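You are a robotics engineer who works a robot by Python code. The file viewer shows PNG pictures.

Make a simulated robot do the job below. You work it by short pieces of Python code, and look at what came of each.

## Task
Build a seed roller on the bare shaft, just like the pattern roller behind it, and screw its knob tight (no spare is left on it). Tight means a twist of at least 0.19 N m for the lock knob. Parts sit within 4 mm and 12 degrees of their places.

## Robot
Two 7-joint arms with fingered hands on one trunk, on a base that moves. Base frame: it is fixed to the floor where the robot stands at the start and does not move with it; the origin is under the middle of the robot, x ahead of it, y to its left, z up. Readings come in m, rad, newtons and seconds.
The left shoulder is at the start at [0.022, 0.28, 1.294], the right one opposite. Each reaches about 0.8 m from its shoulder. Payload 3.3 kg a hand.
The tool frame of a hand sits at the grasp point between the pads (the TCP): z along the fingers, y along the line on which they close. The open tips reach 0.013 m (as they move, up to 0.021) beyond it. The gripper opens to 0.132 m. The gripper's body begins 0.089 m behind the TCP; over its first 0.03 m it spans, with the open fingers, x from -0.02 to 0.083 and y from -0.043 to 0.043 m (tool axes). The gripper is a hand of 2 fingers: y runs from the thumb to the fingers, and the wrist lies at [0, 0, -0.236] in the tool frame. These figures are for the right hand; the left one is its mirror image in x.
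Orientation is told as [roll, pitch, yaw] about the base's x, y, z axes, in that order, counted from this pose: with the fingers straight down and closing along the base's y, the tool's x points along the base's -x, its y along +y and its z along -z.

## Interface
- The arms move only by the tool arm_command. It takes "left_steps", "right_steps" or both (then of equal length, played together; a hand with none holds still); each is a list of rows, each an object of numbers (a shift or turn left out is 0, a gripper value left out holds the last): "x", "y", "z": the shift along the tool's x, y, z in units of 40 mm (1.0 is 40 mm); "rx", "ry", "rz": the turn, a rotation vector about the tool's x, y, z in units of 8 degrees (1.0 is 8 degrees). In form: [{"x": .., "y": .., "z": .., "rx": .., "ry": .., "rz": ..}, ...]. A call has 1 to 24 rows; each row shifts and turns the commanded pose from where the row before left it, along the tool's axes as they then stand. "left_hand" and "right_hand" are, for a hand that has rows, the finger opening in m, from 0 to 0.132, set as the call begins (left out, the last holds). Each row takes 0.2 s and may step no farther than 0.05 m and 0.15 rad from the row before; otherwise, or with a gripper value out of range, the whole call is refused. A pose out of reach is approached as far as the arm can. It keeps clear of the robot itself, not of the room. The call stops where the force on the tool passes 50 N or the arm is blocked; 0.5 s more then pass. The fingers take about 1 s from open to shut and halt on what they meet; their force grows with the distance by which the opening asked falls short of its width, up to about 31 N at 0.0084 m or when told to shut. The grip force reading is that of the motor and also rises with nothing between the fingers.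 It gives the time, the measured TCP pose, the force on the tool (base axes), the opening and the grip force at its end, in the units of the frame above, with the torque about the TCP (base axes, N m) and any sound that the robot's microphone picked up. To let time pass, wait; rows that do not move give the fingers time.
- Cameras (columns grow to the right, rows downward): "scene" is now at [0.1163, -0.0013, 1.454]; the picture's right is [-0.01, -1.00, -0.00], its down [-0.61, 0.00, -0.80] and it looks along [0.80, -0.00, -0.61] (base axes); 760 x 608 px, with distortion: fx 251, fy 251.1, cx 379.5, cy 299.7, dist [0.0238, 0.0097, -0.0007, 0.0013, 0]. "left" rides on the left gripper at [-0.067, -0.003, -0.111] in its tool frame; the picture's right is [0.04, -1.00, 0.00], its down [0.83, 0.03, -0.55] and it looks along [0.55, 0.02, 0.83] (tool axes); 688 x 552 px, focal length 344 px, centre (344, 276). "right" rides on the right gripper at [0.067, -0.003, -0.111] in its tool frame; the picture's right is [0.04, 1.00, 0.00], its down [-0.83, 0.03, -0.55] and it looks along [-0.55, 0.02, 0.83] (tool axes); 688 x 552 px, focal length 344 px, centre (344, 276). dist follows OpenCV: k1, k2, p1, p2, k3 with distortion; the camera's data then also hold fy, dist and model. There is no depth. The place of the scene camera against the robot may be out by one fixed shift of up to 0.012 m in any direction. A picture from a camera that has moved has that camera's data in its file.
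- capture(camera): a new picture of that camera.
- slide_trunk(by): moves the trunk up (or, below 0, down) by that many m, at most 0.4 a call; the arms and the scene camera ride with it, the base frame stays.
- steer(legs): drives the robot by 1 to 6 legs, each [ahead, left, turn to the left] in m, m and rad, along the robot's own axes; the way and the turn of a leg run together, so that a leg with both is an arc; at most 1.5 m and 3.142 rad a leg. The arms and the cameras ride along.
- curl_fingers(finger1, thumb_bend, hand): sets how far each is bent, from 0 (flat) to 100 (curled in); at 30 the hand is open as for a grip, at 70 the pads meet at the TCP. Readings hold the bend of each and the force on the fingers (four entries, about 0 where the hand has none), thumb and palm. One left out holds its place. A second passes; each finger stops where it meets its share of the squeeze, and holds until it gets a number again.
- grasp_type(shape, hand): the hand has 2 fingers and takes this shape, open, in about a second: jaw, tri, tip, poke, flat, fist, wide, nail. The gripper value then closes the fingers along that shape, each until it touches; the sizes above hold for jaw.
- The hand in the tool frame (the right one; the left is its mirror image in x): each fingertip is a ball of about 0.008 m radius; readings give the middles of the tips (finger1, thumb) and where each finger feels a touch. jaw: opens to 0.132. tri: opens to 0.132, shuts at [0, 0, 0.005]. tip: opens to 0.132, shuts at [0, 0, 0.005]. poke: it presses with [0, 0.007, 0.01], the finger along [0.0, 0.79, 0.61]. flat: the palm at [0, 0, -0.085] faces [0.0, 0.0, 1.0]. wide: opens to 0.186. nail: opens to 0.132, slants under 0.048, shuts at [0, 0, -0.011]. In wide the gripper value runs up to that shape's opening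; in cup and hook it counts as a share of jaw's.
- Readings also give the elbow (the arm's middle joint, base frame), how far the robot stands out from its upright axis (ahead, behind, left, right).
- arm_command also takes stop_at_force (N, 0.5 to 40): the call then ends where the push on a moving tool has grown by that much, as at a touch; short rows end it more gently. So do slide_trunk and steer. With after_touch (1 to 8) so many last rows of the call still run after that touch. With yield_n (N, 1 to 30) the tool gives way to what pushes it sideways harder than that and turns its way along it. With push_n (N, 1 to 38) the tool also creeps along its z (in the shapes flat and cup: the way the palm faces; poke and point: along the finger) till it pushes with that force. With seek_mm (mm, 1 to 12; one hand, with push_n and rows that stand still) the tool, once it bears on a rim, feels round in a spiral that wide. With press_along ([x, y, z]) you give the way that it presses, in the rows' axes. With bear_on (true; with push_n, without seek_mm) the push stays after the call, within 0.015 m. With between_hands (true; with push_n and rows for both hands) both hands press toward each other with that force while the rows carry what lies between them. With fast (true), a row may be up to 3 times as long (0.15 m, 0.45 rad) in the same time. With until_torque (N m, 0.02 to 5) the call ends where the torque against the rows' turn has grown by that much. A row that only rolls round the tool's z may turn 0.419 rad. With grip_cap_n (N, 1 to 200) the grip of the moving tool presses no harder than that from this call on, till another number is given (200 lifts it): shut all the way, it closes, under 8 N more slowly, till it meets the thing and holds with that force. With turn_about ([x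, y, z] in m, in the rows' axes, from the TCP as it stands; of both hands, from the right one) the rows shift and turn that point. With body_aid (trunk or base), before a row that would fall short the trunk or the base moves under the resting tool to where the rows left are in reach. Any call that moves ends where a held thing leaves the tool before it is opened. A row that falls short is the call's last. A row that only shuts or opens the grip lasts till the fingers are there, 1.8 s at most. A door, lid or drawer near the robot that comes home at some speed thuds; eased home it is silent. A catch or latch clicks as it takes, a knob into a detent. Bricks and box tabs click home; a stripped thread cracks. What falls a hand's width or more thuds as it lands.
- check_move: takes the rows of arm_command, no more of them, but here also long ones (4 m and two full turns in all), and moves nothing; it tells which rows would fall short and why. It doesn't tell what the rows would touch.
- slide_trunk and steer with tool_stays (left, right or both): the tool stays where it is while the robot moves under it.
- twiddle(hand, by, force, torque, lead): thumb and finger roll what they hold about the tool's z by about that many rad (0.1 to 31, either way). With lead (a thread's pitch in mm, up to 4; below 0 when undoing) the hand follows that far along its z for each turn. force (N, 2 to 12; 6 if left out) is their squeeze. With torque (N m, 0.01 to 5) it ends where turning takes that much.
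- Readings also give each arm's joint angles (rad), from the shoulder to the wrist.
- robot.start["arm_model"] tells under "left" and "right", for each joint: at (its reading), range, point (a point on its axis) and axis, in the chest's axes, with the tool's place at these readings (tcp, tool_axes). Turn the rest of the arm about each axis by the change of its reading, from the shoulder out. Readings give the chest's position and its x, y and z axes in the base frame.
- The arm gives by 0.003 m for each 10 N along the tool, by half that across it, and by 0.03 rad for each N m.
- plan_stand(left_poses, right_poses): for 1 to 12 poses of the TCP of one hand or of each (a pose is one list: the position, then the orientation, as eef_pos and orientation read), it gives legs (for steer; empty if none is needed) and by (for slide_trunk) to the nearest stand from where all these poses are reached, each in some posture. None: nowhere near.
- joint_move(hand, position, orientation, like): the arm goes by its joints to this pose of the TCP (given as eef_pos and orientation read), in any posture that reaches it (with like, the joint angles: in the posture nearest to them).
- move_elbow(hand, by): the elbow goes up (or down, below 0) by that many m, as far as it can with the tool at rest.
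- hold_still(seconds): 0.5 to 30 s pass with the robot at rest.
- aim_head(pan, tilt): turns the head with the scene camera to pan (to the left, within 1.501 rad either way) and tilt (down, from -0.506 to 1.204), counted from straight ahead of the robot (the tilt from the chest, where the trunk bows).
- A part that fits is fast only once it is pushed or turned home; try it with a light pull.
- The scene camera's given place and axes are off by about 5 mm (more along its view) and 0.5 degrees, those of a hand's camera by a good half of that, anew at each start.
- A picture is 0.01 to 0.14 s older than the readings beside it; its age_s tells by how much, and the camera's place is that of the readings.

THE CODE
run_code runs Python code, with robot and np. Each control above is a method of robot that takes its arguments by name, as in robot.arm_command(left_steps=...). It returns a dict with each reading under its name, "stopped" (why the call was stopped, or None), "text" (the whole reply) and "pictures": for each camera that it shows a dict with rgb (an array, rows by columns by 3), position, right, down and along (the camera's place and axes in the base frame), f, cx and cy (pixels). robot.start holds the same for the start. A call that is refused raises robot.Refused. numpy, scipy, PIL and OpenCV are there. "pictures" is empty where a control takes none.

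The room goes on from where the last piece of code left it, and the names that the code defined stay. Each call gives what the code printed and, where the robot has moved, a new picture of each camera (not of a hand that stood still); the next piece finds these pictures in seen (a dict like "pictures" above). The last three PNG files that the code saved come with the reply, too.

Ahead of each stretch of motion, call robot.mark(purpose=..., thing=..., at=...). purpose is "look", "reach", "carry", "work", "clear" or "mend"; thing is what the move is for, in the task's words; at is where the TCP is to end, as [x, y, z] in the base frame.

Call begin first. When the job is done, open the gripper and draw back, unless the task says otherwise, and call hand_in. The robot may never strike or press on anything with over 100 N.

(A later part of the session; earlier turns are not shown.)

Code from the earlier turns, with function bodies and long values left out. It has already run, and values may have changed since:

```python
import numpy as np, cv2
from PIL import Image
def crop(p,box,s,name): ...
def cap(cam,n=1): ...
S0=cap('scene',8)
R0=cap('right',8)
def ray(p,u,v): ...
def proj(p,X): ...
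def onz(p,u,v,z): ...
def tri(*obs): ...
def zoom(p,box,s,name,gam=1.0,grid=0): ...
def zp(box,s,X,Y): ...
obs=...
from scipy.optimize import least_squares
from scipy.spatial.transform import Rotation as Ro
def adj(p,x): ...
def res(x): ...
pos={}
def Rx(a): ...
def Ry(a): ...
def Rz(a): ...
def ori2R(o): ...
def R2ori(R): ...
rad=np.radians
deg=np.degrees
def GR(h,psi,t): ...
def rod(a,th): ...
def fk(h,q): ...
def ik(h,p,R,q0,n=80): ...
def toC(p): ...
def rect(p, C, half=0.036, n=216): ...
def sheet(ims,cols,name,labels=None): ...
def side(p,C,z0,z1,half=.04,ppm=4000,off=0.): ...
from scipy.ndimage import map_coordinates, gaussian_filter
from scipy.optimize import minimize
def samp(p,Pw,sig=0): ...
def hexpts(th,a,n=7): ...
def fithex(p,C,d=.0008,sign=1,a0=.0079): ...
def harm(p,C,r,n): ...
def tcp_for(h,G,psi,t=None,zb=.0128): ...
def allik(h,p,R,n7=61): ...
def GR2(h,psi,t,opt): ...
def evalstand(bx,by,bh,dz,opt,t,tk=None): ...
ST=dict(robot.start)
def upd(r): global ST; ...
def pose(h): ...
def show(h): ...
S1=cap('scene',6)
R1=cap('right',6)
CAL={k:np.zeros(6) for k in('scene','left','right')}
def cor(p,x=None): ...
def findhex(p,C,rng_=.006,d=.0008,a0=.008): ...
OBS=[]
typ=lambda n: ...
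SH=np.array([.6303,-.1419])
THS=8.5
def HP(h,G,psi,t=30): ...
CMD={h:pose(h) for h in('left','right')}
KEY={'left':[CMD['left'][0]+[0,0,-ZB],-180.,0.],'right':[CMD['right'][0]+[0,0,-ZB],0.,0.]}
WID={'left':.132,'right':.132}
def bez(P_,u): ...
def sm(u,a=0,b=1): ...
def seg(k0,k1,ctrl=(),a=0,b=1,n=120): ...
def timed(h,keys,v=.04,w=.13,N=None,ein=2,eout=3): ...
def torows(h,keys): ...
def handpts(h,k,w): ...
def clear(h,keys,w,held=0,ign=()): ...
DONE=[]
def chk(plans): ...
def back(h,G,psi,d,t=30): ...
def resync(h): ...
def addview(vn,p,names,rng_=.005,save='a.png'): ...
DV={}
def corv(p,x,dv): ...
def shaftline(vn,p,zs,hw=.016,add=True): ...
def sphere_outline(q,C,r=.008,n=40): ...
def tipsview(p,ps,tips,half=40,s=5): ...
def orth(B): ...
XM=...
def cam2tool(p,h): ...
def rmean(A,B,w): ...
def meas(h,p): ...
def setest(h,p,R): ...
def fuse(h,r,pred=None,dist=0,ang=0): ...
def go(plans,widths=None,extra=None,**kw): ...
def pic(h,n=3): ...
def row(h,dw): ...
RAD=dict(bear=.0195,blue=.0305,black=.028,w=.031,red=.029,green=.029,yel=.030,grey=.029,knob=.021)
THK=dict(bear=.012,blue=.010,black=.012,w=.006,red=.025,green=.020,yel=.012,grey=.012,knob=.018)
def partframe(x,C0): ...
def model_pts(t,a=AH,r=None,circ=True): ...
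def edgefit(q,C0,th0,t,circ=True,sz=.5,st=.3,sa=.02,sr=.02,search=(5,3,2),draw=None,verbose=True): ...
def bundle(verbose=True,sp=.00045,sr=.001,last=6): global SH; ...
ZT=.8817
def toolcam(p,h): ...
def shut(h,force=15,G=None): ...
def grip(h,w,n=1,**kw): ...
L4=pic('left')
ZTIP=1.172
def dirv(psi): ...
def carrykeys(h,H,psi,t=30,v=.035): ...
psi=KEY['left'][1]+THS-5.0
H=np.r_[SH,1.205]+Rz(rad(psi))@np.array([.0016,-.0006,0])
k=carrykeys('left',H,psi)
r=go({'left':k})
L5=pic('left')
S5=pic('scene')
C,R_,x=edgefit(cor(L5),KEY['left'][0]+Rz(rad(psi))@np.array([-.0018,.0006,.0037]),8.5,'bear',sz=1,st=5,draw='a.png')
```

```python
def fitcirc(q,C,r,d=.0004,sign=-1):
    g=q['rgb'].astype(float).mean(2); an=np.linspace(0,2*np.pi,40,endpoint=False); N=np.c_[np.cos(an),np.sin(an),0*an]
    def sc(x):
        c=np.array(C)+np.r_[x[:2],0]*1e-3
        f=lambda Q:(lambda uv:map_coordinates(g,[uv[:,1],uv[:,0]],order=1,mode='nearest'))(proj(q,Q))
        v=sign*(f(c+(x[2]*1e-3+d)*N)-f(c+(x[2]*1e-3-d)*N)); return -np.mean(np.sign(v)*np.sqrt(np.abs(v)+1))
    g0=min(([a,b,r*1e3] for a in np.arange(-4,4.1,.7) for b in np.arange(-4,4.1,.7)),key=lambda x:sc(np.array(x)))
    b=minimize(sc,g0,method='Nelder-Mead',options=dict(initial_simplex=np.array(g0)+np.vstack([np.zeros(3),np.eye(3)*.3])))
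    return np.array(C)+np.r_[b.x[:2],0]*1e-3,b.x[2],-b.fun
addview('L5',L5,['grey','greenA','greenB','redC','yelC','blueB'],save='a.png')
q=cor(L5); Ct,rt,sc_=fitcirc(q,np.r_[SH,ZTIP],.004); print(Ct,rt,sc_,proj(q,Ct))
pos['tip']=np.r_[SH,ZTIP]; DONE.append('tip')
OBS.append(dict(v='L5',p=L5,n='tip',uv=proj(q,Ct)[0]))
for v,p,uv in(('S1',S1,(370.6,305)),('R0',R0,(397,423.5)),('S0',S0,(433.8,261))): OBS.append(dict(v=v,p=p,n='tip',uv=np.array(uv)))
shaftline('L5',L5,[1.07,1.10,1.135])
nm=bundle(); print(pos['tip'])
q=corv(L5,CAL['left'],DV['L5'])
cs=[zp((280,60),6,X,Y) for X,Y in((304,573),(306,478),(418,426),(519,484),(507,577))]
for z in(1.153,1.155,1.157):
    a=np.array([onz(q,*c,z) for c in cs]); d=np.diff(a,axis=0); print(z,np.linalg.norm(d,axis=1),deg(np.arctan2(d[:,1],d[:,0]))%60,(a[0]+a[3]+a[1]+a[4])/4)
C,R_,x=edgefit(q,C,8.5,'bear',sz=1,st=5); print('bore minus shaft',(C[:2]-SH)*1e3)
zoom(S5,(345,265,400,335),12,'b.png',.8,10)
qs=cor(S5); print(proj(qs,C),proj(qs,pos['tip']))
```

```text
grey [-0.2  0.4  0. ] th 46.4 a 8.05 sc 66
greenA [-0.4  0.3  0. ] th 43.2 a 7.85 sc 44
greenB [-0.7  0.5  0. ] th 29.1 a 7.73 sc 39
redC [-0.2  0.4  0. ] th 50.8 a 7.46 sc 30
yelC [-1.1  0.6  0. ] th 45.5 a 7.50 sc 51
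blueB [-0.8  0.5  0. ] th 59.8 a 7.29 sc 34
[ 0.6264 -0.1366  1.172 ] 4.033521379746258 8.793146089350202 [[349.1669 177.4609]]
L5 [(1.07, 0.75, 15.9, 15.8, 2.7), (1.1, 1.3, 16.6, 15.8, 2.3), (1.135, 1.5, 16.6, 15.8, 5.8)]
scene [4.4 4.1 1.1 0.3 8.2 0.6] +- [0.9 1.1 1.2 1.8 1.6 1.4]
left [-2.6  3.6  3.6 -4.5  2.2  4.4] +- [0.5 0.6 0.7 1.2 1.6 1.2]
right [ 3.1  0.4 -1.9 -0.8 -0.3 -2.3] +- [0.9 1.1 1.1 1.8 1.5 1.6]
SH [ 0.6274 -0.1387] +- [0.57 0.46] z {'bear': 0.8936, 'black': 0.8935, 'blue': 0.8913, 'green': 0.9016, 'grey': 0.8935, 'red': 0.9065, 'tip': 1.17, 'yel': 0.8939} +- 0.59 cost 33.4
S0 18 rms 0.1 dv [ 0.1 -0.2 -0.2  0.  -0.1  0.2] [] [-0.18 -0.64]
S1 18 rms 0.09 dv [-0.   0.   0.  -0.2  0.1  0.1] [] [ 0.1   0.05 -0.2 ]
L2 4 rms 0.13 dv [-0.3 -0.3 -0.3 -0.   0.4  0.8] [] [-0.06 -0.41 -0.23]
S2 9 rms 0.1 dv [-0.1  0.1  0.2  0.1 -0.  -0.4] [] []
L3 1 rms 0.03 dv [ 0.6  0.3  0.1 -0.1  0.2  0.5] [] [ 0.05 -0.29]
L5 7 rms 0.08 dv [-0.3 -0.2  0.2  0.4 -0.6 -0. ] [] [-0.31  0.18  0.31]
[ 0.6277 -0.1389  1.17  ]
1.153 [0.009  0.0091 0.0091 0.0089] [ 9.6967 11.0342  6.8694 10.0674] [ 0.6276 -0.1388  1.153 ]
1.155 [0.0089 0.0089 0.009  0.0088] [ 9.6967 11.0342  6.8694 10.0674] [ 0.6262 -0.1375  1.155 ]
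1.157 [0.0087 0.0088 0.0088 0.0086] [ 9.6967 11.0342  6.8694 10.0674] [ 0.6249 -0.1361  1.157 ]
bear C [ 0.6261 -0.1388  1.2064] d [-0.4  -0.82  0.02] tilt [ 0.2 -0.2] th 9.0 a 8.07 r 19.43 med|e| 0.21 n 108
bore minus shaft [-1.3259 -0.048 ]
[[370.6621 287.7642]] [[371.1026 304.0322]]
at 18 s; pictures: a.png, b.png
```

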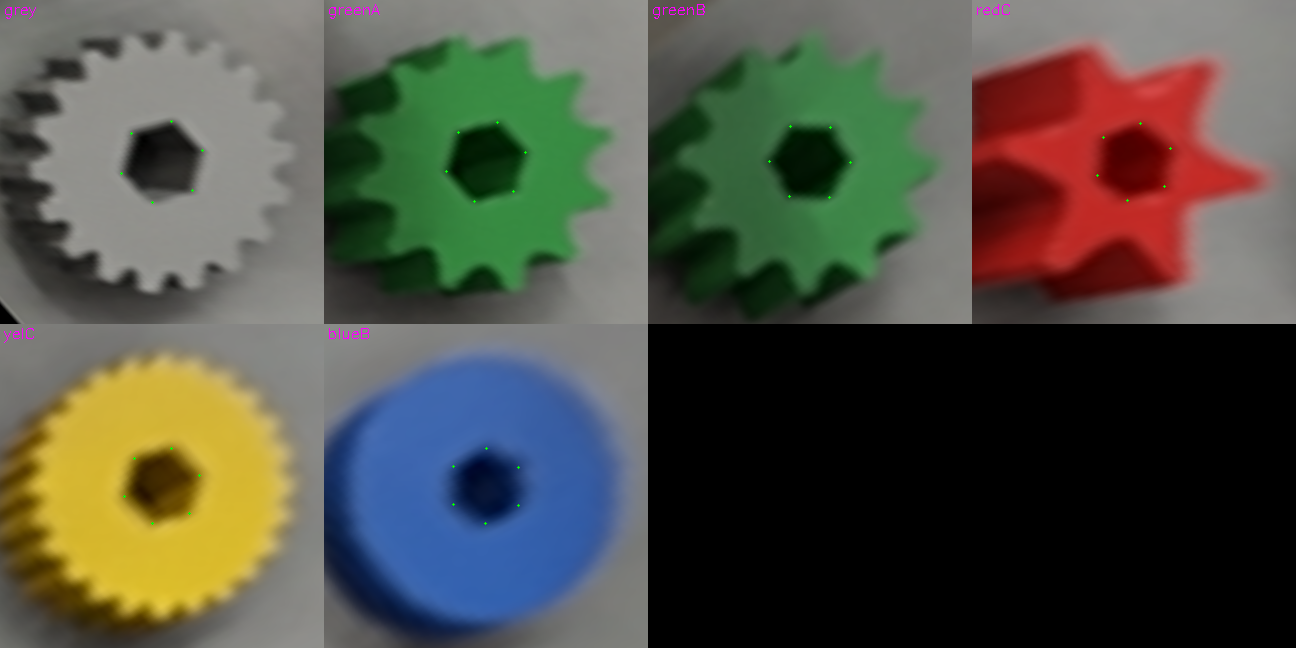

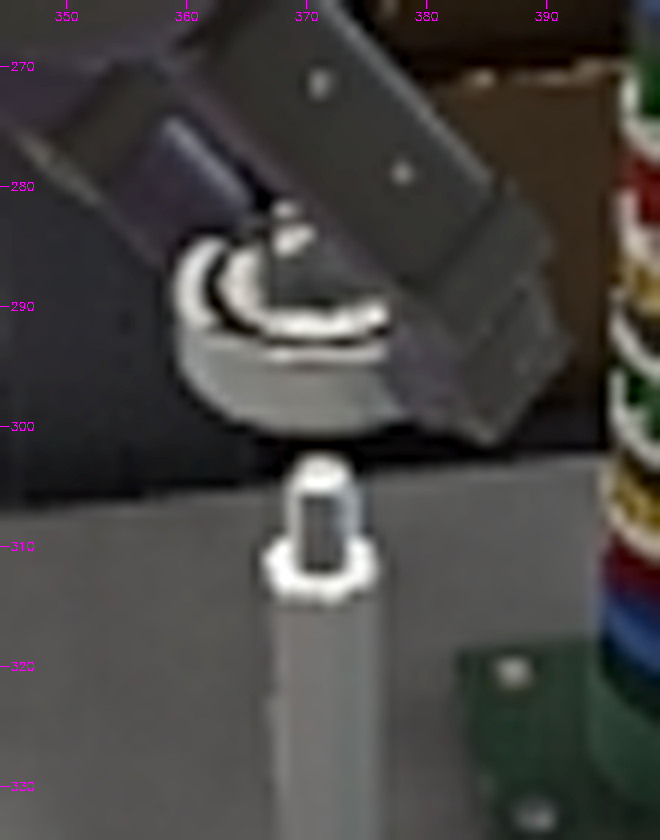

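```python
ZTIP=1.170; ZSH=1.153; THS=9.0; STACK=[.9245]
h='left'; dxy=np.array([.6276,-.1388])-C[:2]; G0=KEY[h][0].copy(); psi=KEY[h][1]
offb=C[2]-THK['bear']-G0[2]
def zkeys(h,dxy,zs,psi,t=30,nb=3):
    G0=KEY[h][0]; out=[]
    for i,z in enumerate(zs):
        u=min(1,(i+1)/nb); out.append([np.r_[G0[:2]+np.array(dxy)*u,z],KEY[h][1]+(psi-KEY[h][1])*u,KEY[h][2]+(t-KEY[h][2])*u])
    return out
zs=list(np.linspace(G0[2],ZSH+.003-offb,9)[1:])+[ZSH+.003-offb-.0013*i for i in range(1,10)]
k=zkeys(h,dxy,zs,psi,KEY[h][2]); print(np.array(zs)+offb)
r=go({h:k},stop_at_force=2.5)
L6=pic('left')
C,R_,x=edgefit(cor(L6),KEY['left'][0]+Rz(rad(psi))@np.array([-.0012,0,.0038]),9,'bear',sz=1,st=5,draw='a.png')
print((Rz(rad(KEY['left'][1])).T@(C-KEY['left'][0])*1e3).round(1))
```

```text
[1.1896 1.1848 1.18   1.1752 1.1704 1.1656 1.1608 1.156  1.1547 1.1534 1.1521 1.1508 1.1495 1.1482 1.1469 1.1456 1.1443]
left t=22.0 stop=None err [ 0.4 -1.3  1.2] [-0.05  0.18  0.09] G [ 0.6287 -0.1401  1.1532] psi -45.2 t 29.9 F [0.1, 0.2, -0.7] M [0.02, -0.05, -0.02] w 0.0357 gf 15.2 q [ 2.14  0.16 -1.84  1.62 -0.95  0.19  0.81]
   >> left_touch: [[0.0, 0.0203, 0.0056], [0.0005, -0.02, 0.0046]]
bear C [ 0.6285 -0.1397  1.1566] d [ 0.71 -0.47 -0.42] tilt [-0.   0.4] th 9.2 a 8.07 r 19.43 med|e| 0.16 n 112
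[-0.4  0.2  3.4]
at 22 s; pictures: scene, left, a.png
```

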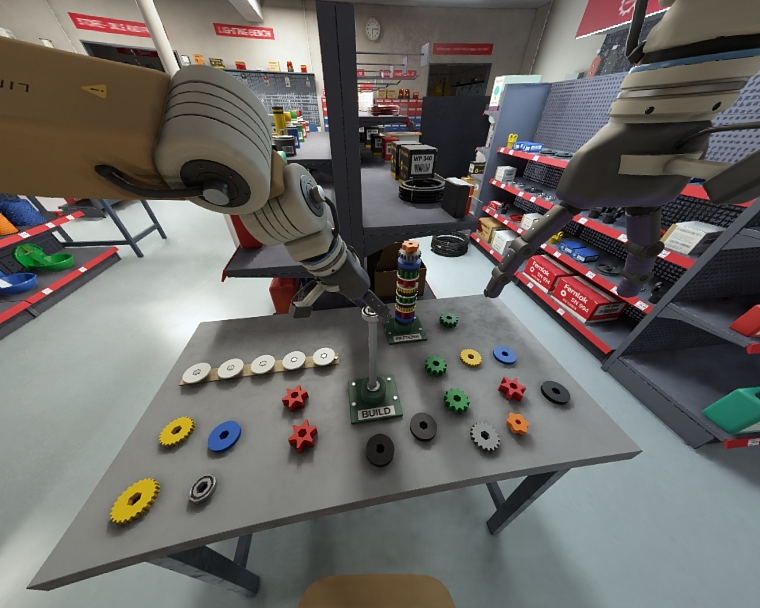

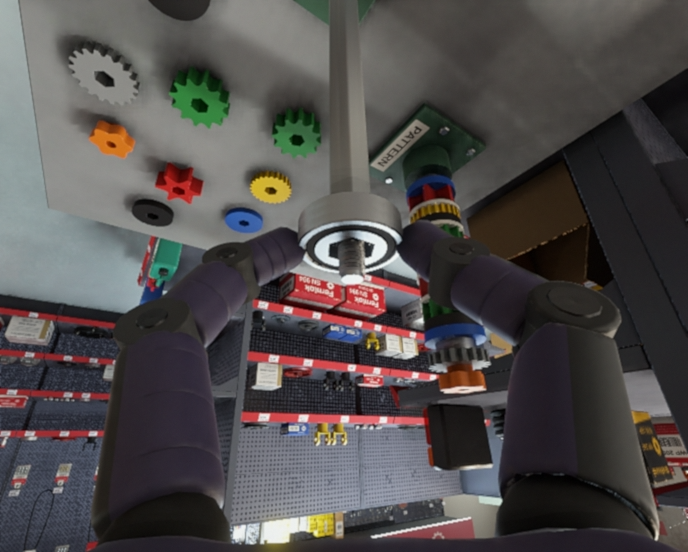

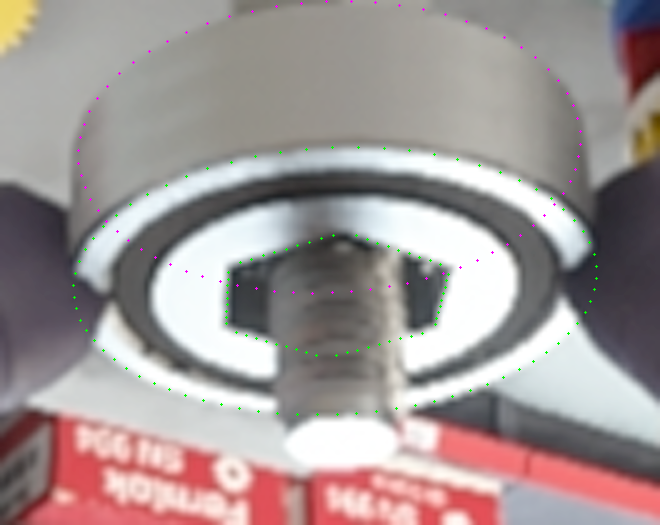

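```python
G0=KEY[h][0].copy(); offb=.0036-THK['bear']
zs=list(np.linspace(G0[2],STACK[-1]+.005-offb,19)[1:])+[STACK[-1]+.005-offb-.0013*i for i in range(1,7)]
k=zkeys(h,[0,0],zs,KEY[h][1],KEY[h][2]); print(clear(h,k,.04))
r=go({h:k},stop_at_force=4,yield_n=2)
L7=pic('left')
C,R_,x=edgefit(cor(L7),KEY['left'][0]+Rz(rad(psi))@np.array([-.0008,0,.0036]),9,'bear',sz=1,st=5,draw='a.png')
print((Rz(rad(KEY['left'][1])).T@(C-KEY['left'][0])*1e3).round(1)); print(r['text'][:200])
```

```text
{'shaft': 0.011, 'stack': -0.002}
left t=32.1 stop=stopped in row 23 (left hand): the force on the tool changed by as much as was asked; the commanded pose now lies on the row's line, as far along as the tool got err [0. 0. 0.] [0. 0. 0.] G [ 0.628  -0.1401  0.9361] psi -45.1 t 29.8 F [-0.3, 1.1, -0.7] M [0.01, 0.06, 0.03] w 0.0357 gf 14.4 q [ 1.64  0.12 -2.04  1.56 -0.69 -0.25  0.61]
   >> left_touch: [[0.0006, 0.0199, 0.0043], [0.0, -0.0205, 0.0039]]
bear C [ 0.6272 -0.1387  0.9395] d [-0.18  0.84 -0.26] tilt [2.9 1.8] th 10.6 a 8.09 r 19.43 med|e| 0.35 n 81
[-1.5  0.5  3.3]
time: 32.1
left_eef_pos: [0.6262, -0.1377, 0.9414]
left_orientation: [0.003, 0.52, 2.356]
left_ft_force: [-0.3, 1.1, -0.7]
left_moment: [0.01, 0.06, 0.03]
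left_gripper_width: 0.0357
left_grip_force: 1
at 32 s; pictures: scene, left, a.png
```

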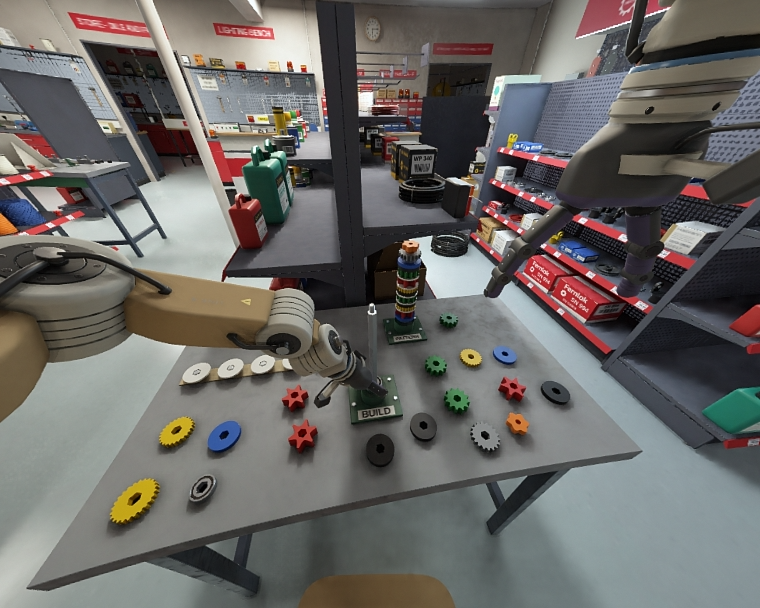

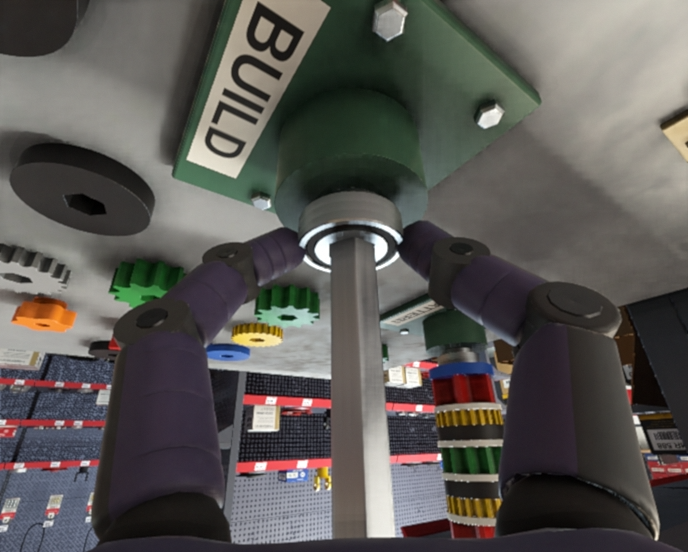

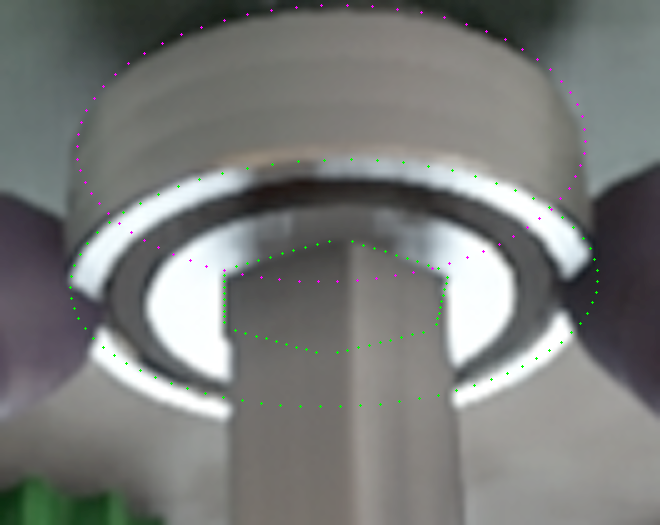

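```python
STACK.append(.939)
TH=dict(bearA=31.5,blueA=46.8,blueB=2,redA=26,redB=22.6,redC=51.5,yelA=23.3,yelB=53.8,yelC=45.3,blackA=45,blackB=48.3,blackC=48,greenA=43,greenB=29.3,grey=45.5,w1=59,w2=48,w5=8.7)
# refresh white discs and knob with the present calibration
def wfit(views,n):
    ob=[]
    for p in views:
        q=cor(p); C,r_,sc_=fitcirc(q,pos[n],.0305,d=.001); C,r_,sc_=fitcirc(q,C,r_*1e-3,d=.001); ob.append((q,*proj(q,C)[0]))
    return tri(*ob)
for n in('w1','w2','w5'): pos[n],e=tri((cor(R0),*obs[n]['R']),(cor(S0),*obs[n]['S'])); print(n,pos[n],e)
zw=np.mean([pos[n][2] for n in('w1','w2','w5')])
for n in('w1','w2','w3','w4','w5'): pos[n]=onz(cor(S0),*obs[n]['S'],zw); print(n,pos[n])
pos['knob'],e=tri((cor(R0),*obs['knob']['R']),(cor(S0),*obs['knob']['S']),(cor(R1),270,141)); print(pos['knob'],e)
def gripz(n):
    t=typ(n); return pos[n][2]-{'red':.009,'green':.008,'w':.0025}.get(t,0) if t in('red','green','w') else ZT+.0087
def markp(pur,thing,h,G,psi,t=30): robot.mark(purpose=pur,thing=thing,at=[round(float(v),4) for v in HP(h,G,psi,t)[0]])
def reachkeys(h,n,psi,fromshaft=True,hz=.04,lift=0.):
    G=np.r_[pos[n][:2],gripz(n)]; H=G+[0,0,hz]-dirv(psi)*.012; G0=KEY[h][0]; up=np.array([0,0,1.])
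    if fromshaft:
        b=-dirv(KEY[h][1]); zc=max(G0[2],H[2]+.03)+lift
        ctrl=[G0+b*.05+up*(.035 if G0[2]<1.0 else .0),np.r_[(G0+b*.11)[:2],zc+(.04 if G0[2]<1.0 else 0)],H+up*(.07+lift)-dirv(psi)*.02]
        return timed(h,seg(KEY[h],[H,psi,30],ctrl,.2,.95),v=.035,ein=3,eout=3),G
    return timed(h,seg(KEY[h],[H,psi,30],[H+up*.12-dirv(psi)*.03],0,.9),v=.04),G
kl,Gl=reachkeys('left','redB',-7.4); print(len(kl),clear('left',kl,.078))
kr,Gr=reachkeys('right','blueB',20,False); print(len(kr),clear('right',kr,.1)); chk({'left':kl}); chk({'right':kr})
```

```text
w1 [ 0.7358 -0.0007  0.9036] [0.0003, 0.0003]
w2 [0.7238 0.0782 0.9043] [0.0009, 0.0009]
w5 [0.6873 0.3139 0.9048] [0.0004, 0.0004]
w1 [ 0.7355 -0.0006  0.9042]
w2 [0.7251 0.0786 0.9042]
w3 [0.7121 0.157  0.9042]
w4 [0.6995 0.2355 0.9042]
w5 [0.6884 0.3145 0.9042]
[ 0.552  -0.4534  0.9036] [0.0002, 0.0004, 0.0002]
11 {'stack': 0.008}
14 {}
every row is in reach
left fingertips at the last pose, as now bent (base frame): [[0.602, 0.024, 0.937], [0.608, 0.074, 0.938]]
every row is in reach
right fingertips at the last pose, as now bent (base frame): [[0.714, -0.447, 0.932], [0.764, -0.586, 0.932]]
at 32 s; pictures: scene
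```

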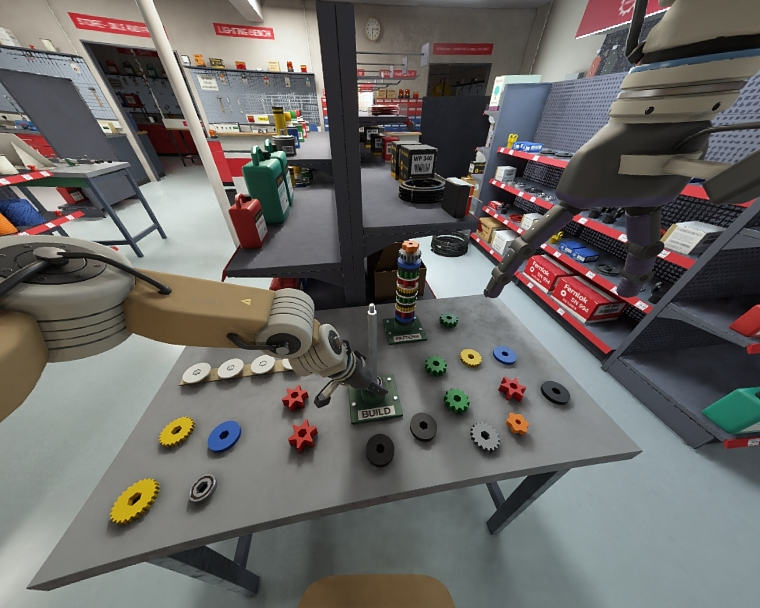

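```python
markp('clear','first bearing','left',*KEY['left'])
grip('left',.078)
kl,Gl=reachkeys('left','redB',-7.4)
markp('reach','red star wheel','left',Gl,-7.4)
go({'left':kl})
def refresh(h):
    r=dict(pictures={}); fuse(h,r)
refresh('right')
kr,Gr=reachkeys('right','blueB',20,False)
markp('reach','blue disc','right',Gr,20)
go({'right':kr},{'right':.078})
R3=pic('right')
addview('R3',R3,['blueB'],save=None)
C,R_,x=edgefit(cor(R3),pos['blueB'],2,'blue',sz=1.5,st=.3,draw='a.png')
```

```text
left t=33.4 None err [ 0.3 -0.7  0.2] w 0.077 gf 0.0 F [-0.7, 0.5, -0.6] tips [[-0.0009, 0.0476, 0.0049], [0.0005, -0.0484, 0.0057]] [0.0, 0.0, 0.0, 0.0, 0.0, 0.1]
left t=36.6 stop=None err [ 1.6 -0.8 -2.2] [-0.   -0.32  0.06] G [0.6064 0.0485 0.9356] psi -7.3 t 30.3 F [1.0, 0.2, -0.7] M [-0.01, 0.03, 0.0] w 0.0770 gf 0.1 q [ 1.71  0.46 -2.12  2.   -0.94 -0.61  1.31]
right t=40.6 stop=None err [ 0.9 -0.8  0.4] [ 0.33 -0.01 -0.24] G [ 0.7409 -0.5174  0.9308] psi 19.8 t 30.1 F [0.6, -1.2, 0.4] M [-0.01, 0.03, -0.01] w 0.0786 gf 0.0 q [ 1.64  0.76 -2.17  1.22 -0.53  0.11  0.26]
blueB [0.1 0.2 0. ] th 3.0 a 8.35 sc 105
blue C [ 0.7509 -0.5125  0.8917] d [-0.45  0.    0.47] tilt [-0.1 -0.2] th 2.9 a 8.09 r 29.80 med|e| 0.12 n 126
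at 41 s; pictures: scene, right, left, a.png
```

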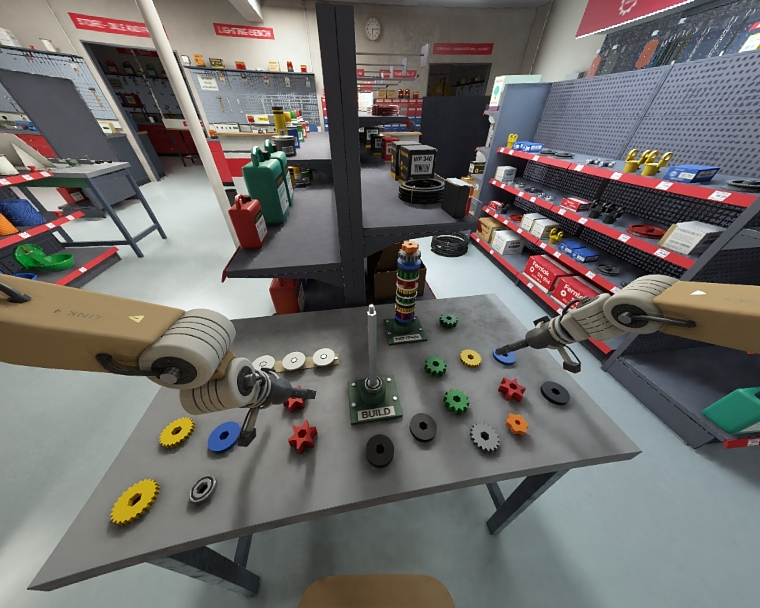

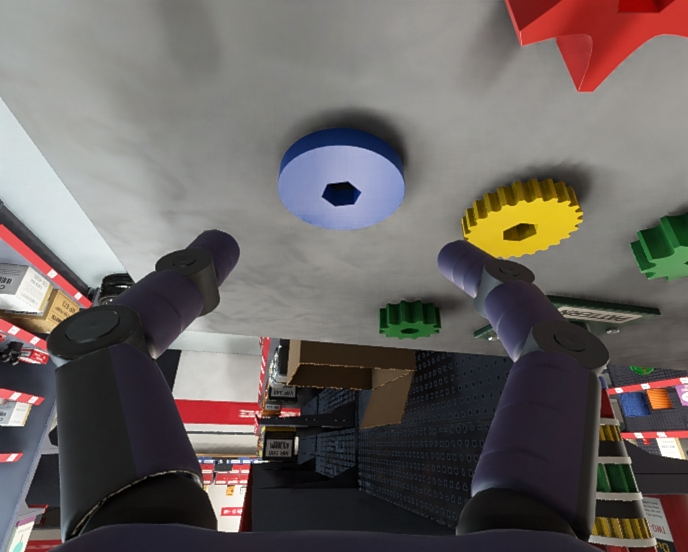

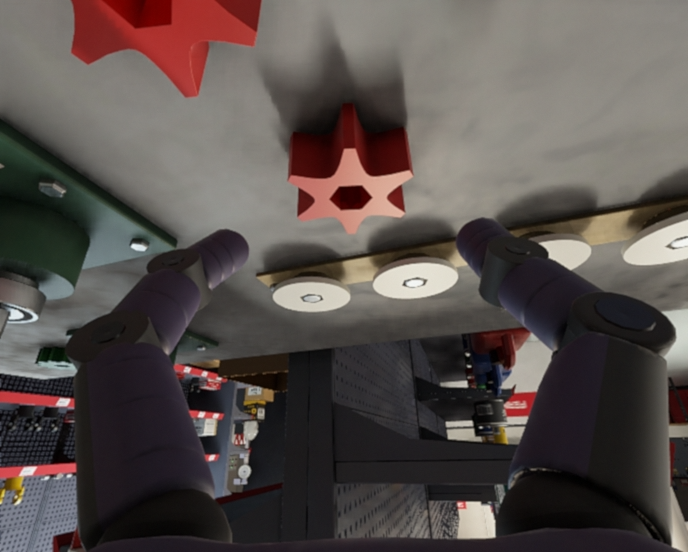

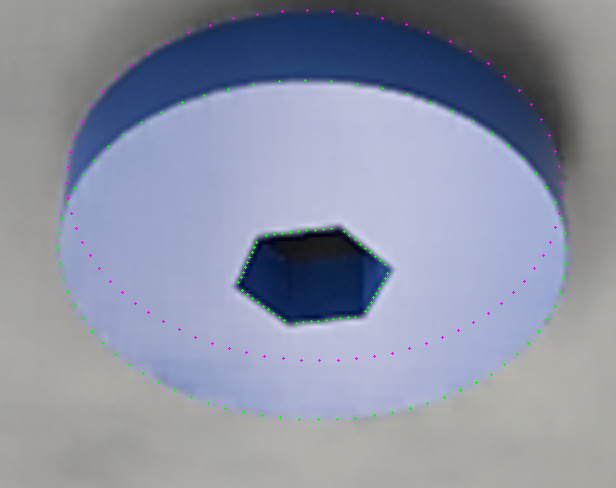

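```python
def rel(h,C): return Rz(rad(KEY[h][1])).T@(C-KEY[h][0])
def descend(h,G,psi,force=2):
    k=timed(h,seg(KEY[h],[G+[0,0,.003],psi,30],[G+[0,0,.022]]),v=.009,ein=1,eout=1)
    k+=[[G+[0,0,z],psi,30] for z in(.0018,.0008,0)]
    return go({h:k},stop_at_force=force)
INH={}
def inhand(h,t,guess,th,draw='a.png',circ=True,sz=1,st=4):
    p=pic(h); C,R_,x=edgefit(cor(p),KEY[h][0]+Rz(rad(KEY[h][1]))@np.array(guess),th,t,circ=circ,sz=sz,st=st,draw=draw)
    INH[h]=dict(rel=rel(h,C),dth=x[5]-KEY[h][1],t=t,tilt=Rz(rad(KEY[h][1]))[:2,:2].T@x[3:5],p=p,C=C,th=x[5])
    print('   in hand',(INH[h]['rel']*1e3).round(1),'tilt roll,pitch',INH[h]['tilt'].round(1)); return INH[h]
h='right'; print(ST['right_fingertips'])
G=np.r_[C[:2],C[2]-.0017]
descend(h,G,20)
I=inhand(h,'blue',[0,0,.0015],2.9,st=.5)
```

```text
[[0.0006, 0.046, 0.0056], [-0.0003, -0.0472, 0.0052]]
right t=43.3 stop=None err [-1.1  1.7  0.6] [-0.04  0.11  0.37] G [ 0.7502 -0.5115  0.8904] psi 20.4 t 29.9 F [0.9, 0.1, -0.1] M [-0.02, -0.01, 0.0] w 0.0786 gf 0.1 q [ 1.52  0.67 -2.15  1.07 -0.46  0.14  0.23]
blue C [ 0.7507 -0.512   0.8909] d [ 0.47 -0.53 -1.  ] tilt [ 0.  -0.2] th 3.0 a 8.09 r 29.80 med|e| 0.09 n 126
   in hand [ 0.3 -0.7  0.5] tilt roll,pitch [-0.1 -0.2]
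at 43 s; pictures: scene, right, a.png
```

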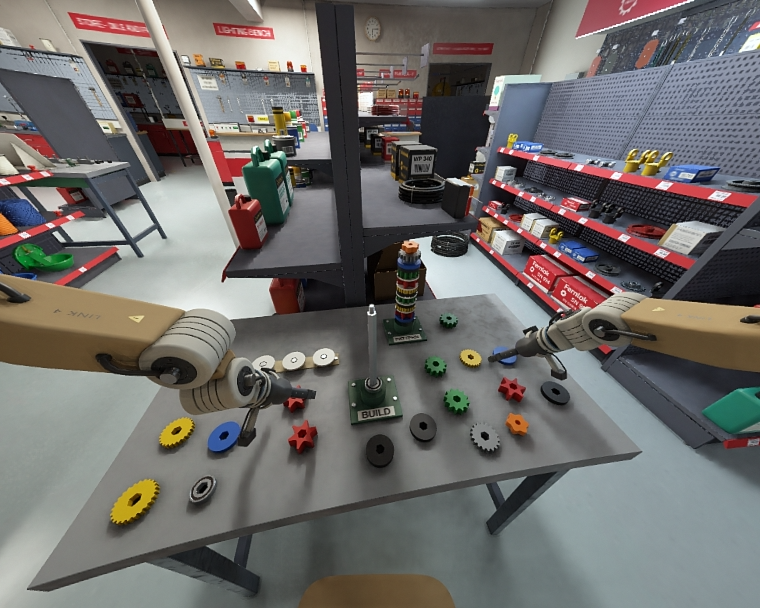

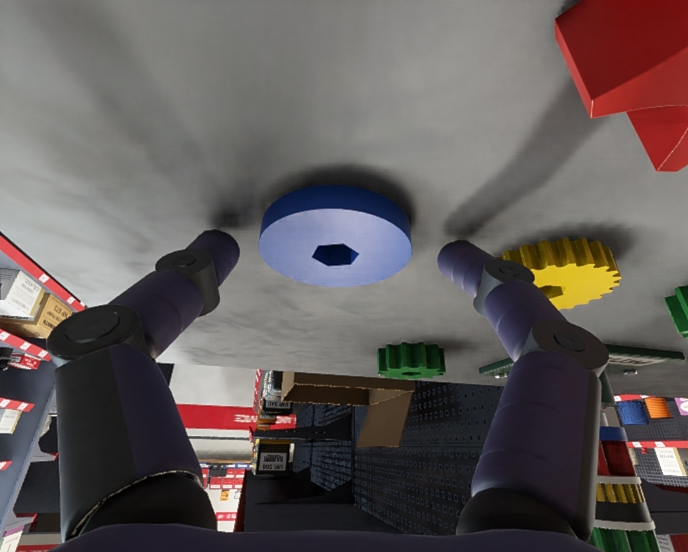

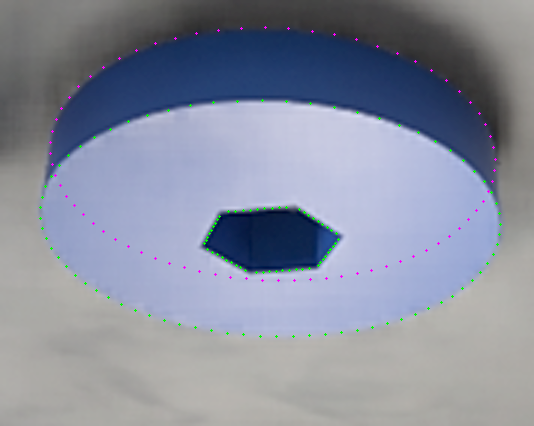

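```python
G0=KEY[h][0].copy(); d=Rz(rad(KEY[h][1]))@np.r_[I['rel'][:2],0]
k=zkeys(h,d[:2],[G0[2]-.0007*i for i in range(1,7)],KEY[h][1],KEY[h][2],2)
go({h:k},stop_at_force=1.5)
I=inhand(h,'blue',[0,0,.002],2.9,st=.5)
grip(h,0.,grip_cap_n=15); print(ST.get('right_touch'))
I=inhand(h,'blue',I['rel'],2.9)
```

```text
right t=44.7 stop=stopped in row 4 (right hand): the force on the tool changed by as much as was asked; the commanded pose now lies on the row's line, as far along as the tool got err [0. 0. 0.] [0. 0. 0.] G [ 0.7497 -0.5111  0.89  ] psi 20.4 t 29.8 F [0.5, 1.6, 0.4] M [0.03, -0.01, 0.0] w 0.0794 gf 0.1 q [ 1.51  0.67 -2.15  1.06 -0.46  0.14  0.23]
   >> right_touch: [[0.0044, 0.0492, 0.0152], -]
blue C [ 0.75   -0.5119  0.8913] d [ 0.21 -0.8  -0.63] tilt [ 0.  -0.1] th 3.4 a 8.09 r 29.80 med|e| 0.11 n 126
   in hand [-0.1 -0.8  1.4] tilt roll,pitch [-0.  -0.1]
right t=46.4 None err [ 1.  -0.6  0.1] w 0.0536 gf 15.1 F [0.4, -0.4, 0.6] tips [[0.0, 0.0344, 0.0057], [-0.0004, -0.0354, 0.0037]] [13.0, 0.0, 0.1, 0.0, 13.1, 0.0]
[[0.0005, 0.0293, 0.0058], [0.0012, -0.0307, 0.004]]
blue C [ 0.7491 -0.5113  0.8917] d [-1.41  0.86  0.29] tilt [-0.1 -0. ] th 2.7 a 8.09 r 29.80 med|e| 0.09 n 117
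   in hand [-1.1  0.5  1.7] tilt roll,pitch [-0.1  0. ]
at 46 s; pictures: scene, right, a.png
```

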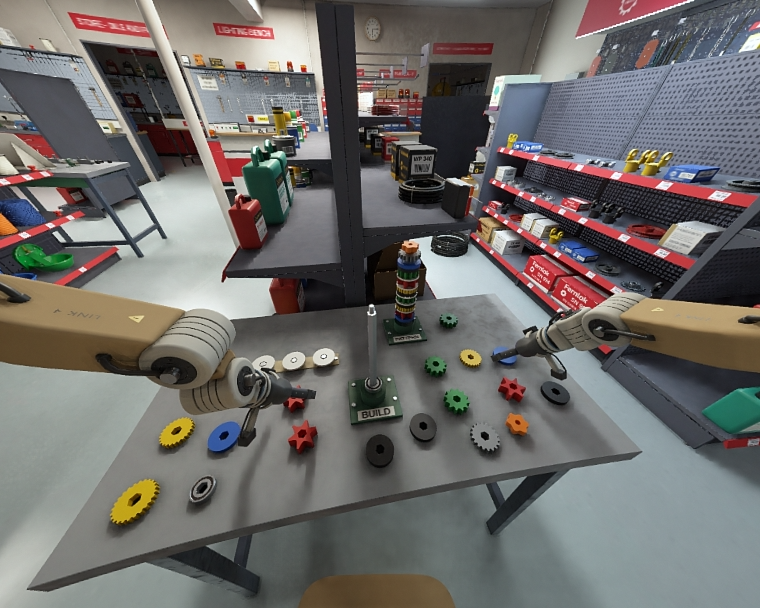

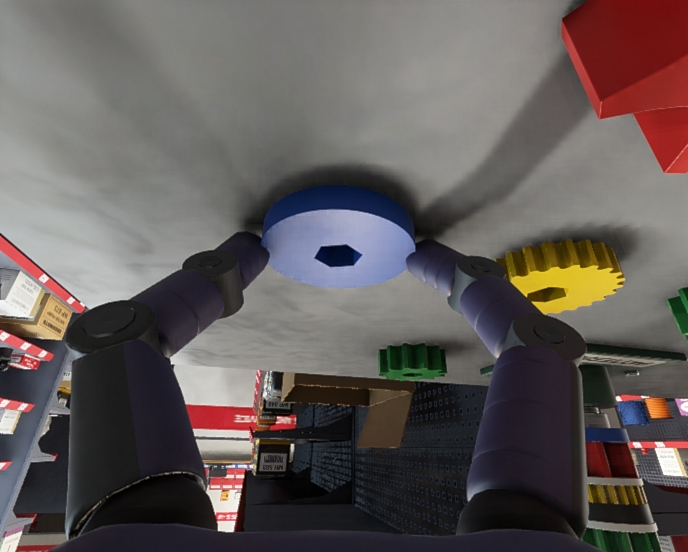

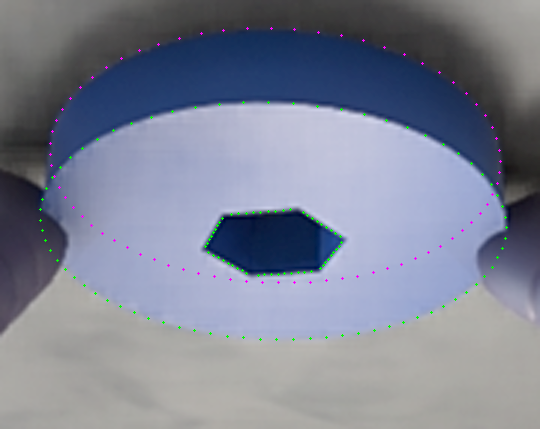

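```python
SHH={'left':np.array([.6276,-.1390]),'right':np.array([.6276,-.1390])}
BIAS={'left':np.array([-.001,.0012,-.0015]),'right':np.zeros(3)}
def carry(h,n,thing,psi_near,gap=.026):
    I=INH[h]; t=I['t']
    psi=THS-I['dth']; psi=(psi-psi_near+30)%60-30+psi_near
    off=Rz(rad(psi))@I['rel']; H=np.r_[SHH[h],ZTIP+gap+THK[t]]-off
    k=carrykeys(h,H-BIAS[h],psi); c=clear(h,k[2:],2*RAD[t],RAD[t],[n]); print(len(k),'psi %.1f'%psi,c)
    if c and min(c.values())<.004: raise RuntimeError('too close')
    markp('carry',thing,h,np.r_[H[:2],STACK[-1]+THK[t]-off[2]],psi)
    go({h:k}); DONE.append(n)
def shaftfit(q,z0=None,draw=None,verbose=True):
    # hex top of the shaft: position in the plane z=ZSH, from silhouettes and top edges
    im=np.sqrt(gaussian_filter(q['rgb'].astype(float),(.6,.6,0))+8); cam=q['position']
    def model(x):
        c=SH+x[:2]*1e-3; Rr=x[2]*1e-3; an=rad(x[3]+60*np.arange(6)); V=np.c_[c[0]+Rr*np.cos(an),c[1]+Rr*np.sin(an),np.full(6,ZSH+x[4]*1e-3)]
        d=c-cam[:2]; d/=np.linalg.norm(d); lat=(V[:,:2]-c)@np.array([-d[1],d[0]]); A=[];B=[]
        for i in(ii[0],ii[1]):
            for dz in np.linspace(.004,.05,14): A.append(V[i]-[0,0,dz]); B.append([0,0,1])
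        for i in ii[2]:
            e=V[(i+1)%6]-V[i]
            for u in np.linspace(.15,.85,7): A.append(V[i]+u*e); B.append(e/np.linalg.norm(e))
        A=np.array(A); uv=proj(q,A); tv=proj(q,A+1e-4*np.array(B))-uv; tv/=np.linalg.norm(tv,axis=1)[:,None]
        return uv,np.c_[-tv[:,1],tv[:,0]]
    d=SH-cam[:2]; az=deg(np.arctan2(d[1],d[0])); a6=THS+60*np.arange(6)-az
    ii=(np.argmax(np.sin(rad(a6))),np.argmin(np.sin(rad(a6))),[i for i in range(6) if np.cos(rad(a6[i]+30))<-.45])
    x=np.array([0,0,RS*1e3,THS,0.])
    f=lambda U:np.stack([map_coordinates(im[:,:,c],[U[...,1],U[...,0]],order=1,mode='nearest') for c in range(3)],-1)
    def score(x):
        uv,n_=model(x); return np.sqrt(np.linalg.norm(f(uv+.7*n_)-f(uv-.7*n_),axis=1)).mean()
    x=max((x+[a,b,0,0,0] for a in np.arange(-4,4.1,.4) for b in np.arange(-4,4.1,.4)),key=score)
    for S_ in(2.5,2):
        uv,n_=model(x); s_=np.arange(-S_,S_+.01,.25); U=uv[:,None]+s_[None,:,None]*n_[:,None]
        g=np.linalg.norm(f(U+.6*n_[:,None])-f(U-.6*n_[:,None]),axis=2); j=g.argmax(1); gm=g.max(1)
        wgt=np.maximum(g-.7*gm[:,None],0)*(np.abs(s_[None]-s_[j][:,None])<1.3); off=(wgt*s_).sum(1)/np.maximum(wgt.sum(1),1e-9)
        w=np.minimum(gm/1.,1)*((j>0)&(j<len(s_)-1)&(gm>.2)); E=uv+off[:,None]*n_
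        x=least_squares(lambda x:np.r_[w*((model(x)[0]-E)*n_).sum(1)/.4,(x[2]-RS*1e3)/.1,(x[3]-THS)/1,x[4]/.1],x,loss='cauchy').x
    if verbose: print('shaft',SH+x[:2]*1e-3,'R %.2f th %.1f dz %.2f'%tuple(x[2:]),'n',(w>0).sum())
    if draw:
        c=proj(q,np.r_[SH,ZSH])[0].astype(int); box=(c[0]-45,max(c[1]-75,0),c[0]+45,c[1]+50); z=zoom(q,box,6,None,.8)
        for u,v in model(x)[0]: cv2.circle(z,(int((u-box[0]+.5)*6),int((v-box[1]+.5)*6)),1,(0,255,0),-1)
        Image.fromarray(z).save(draw)
    return SH+x[:2]*1e-3
RS=.0089
print(shaftfit(cor(L5)))
carry('right','blueB','blue disc',30)
I=inhand(h,'blue',I['rel'],9); R5=I['p']
sxy=shaftfit(cor(R5),draw='b.png'); print((sxy-I['C'][:2])*1e3)
```

```text
shaft [ 0.628  -0.1389] R 9.19 th 9.2 dz 0.00 n 36
[ 0.628  -0.1389]
20 psi 26.7 {}
right t=51.5 stop=None err [ 0.7 -0.5 -1. ] [-0.1  -0.48 -0.17] G [ 0.6296 -0.1394  1.2034] psi 26.6 t 30.4 F [0.5, -1.4, -0.3] M [-0.01, 0.0, -0.01] w 0.0533 gf 14.8 q [ 2.24  0.02 -1.75  1.52 -1.17  0.2   1.13]
   >> right_touch: [[0.0012, 0.0287, 0.0071], [0.0015, -0.03, 0.006]]
blue C [ 0.6288 -0.139   1.2037] d [ 0.38  0.51 -1.34] tilt [-1.4 -1. ] th 8.2 a 8.10 r 29.79 med|e| 0.18 n 119
   in hand [-0.5  0.8  0.3] tilt roll,pitch [-1.7 -0.3]
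shaft [ 0.6277 -0.14  ] R 8.99 th 8.8 dz 0.00 n 35
[-1.1016 -1.026 ]
at 52 s; pictures: scene, right, a.png, b.png
```

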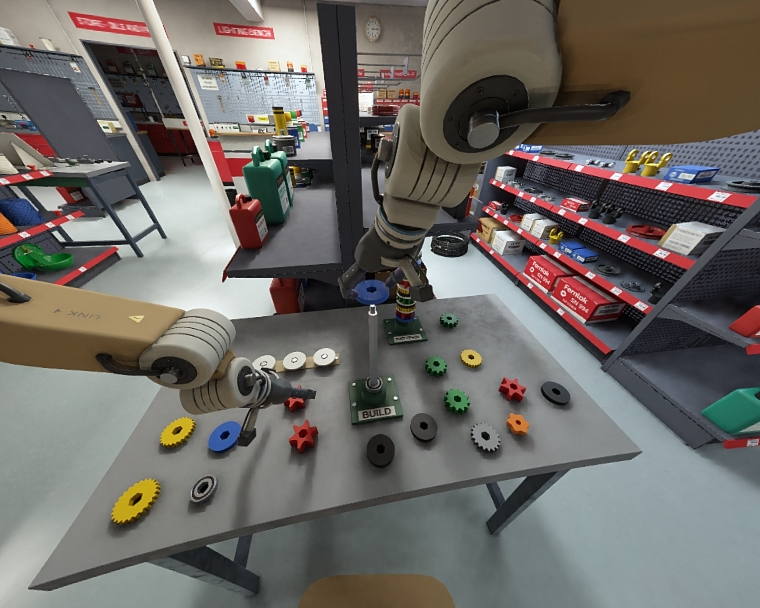

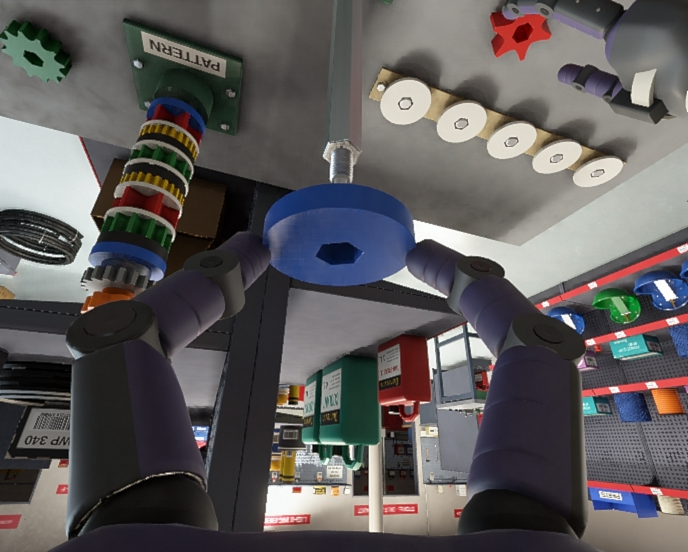

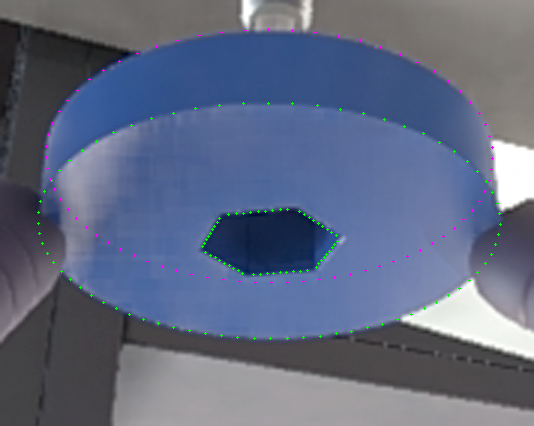

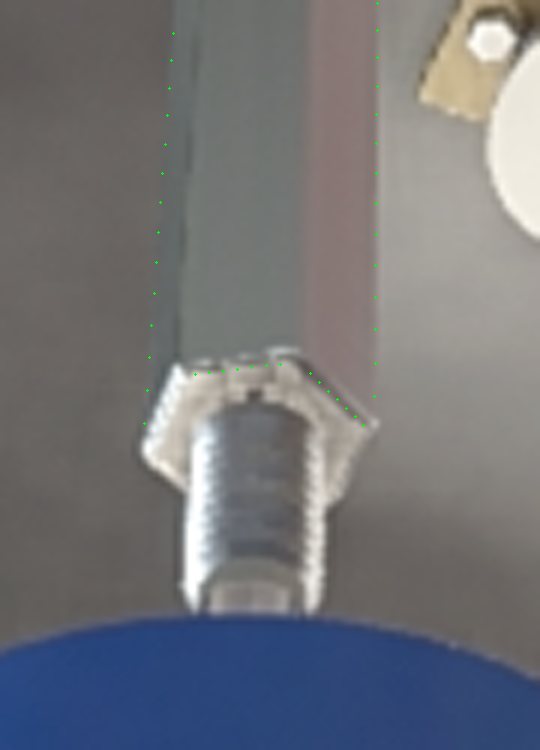

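```python
RS=.00905
def enter(h,sxy,depth=.009,force=2.5):
    I=INH[h]; t=I['t']; G0=KEY[h][0].copy(); psi=KEY[h][1]+(THS-I['th']+30)%60-30
    tl=Rz(rad(KEY[h][1]))[:2,:2]@I['tilt']; nrm=Ro.from_rotvec(np.r_[rad(tl),0]).as_matrix()[:,2]
    B=I['C']-THK[t]*nrm*.7; offb=I['C'][2]-THK[t]-G0[2]
    n=int(np.ceil((depth+.003)/.0015))
    zs=list(np.linspace(G0[2],ZSH+.003-offb,9)[1:])+[ZSH+.003-offb-.0015*i for i in range(1,n+1)]
    r=go({h:zkeys(h,sxy-B[:2],zs,psi,KEY[h][2])},stop_at_force=force)
    print('   bottom at %.4f'%(KEY[h][0][2]+offb)); return r['stopped'] is None
def slide(h,above=.001,v=.016):
    I=INH[h]; t=I['t']; G0=KEY[h][0].copy(); zt=STACK[-1]+THK[t]+above-I['rel'][2]
    if G0[2]-zt<.001: return
    k=timed(h,seg(KEY[h],[np.r_[G0[:2],zt],KEY[h][1],KEY[h][2]]),v=v,ein=2,eout=4)
    return go({h:k},yield_n=2)
if enter(h,sxy):
    slide(h,.0015)
    I=inhand(h,'blue',I['rel'],9)
```

```text
right t=55.5 stop=stopped in row 16 (right hand): the force on the tool changed by as much as was asked; the commanded pose now lies on the row's line, as far along as the tool got err [0. 0. 0.] [0. 0. 0.] G [ 0.6256 -0.1417  1.1559] psi 27.1 t 30.0 F [0.5, -1.6, 4.5] M [0.05, 0.01, 0.02] w 0.0352 gf 15.6 q [ 2.15  0.04 -1.8   1.62 -1.11  0.08  1.18]
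   >> right_touch: [[0.002, 0.0155, 0.0072], [0.0019, -0.0217, 0.0056]]
   bottom at 1.1463
at 56 s; pictures: scene, right
```

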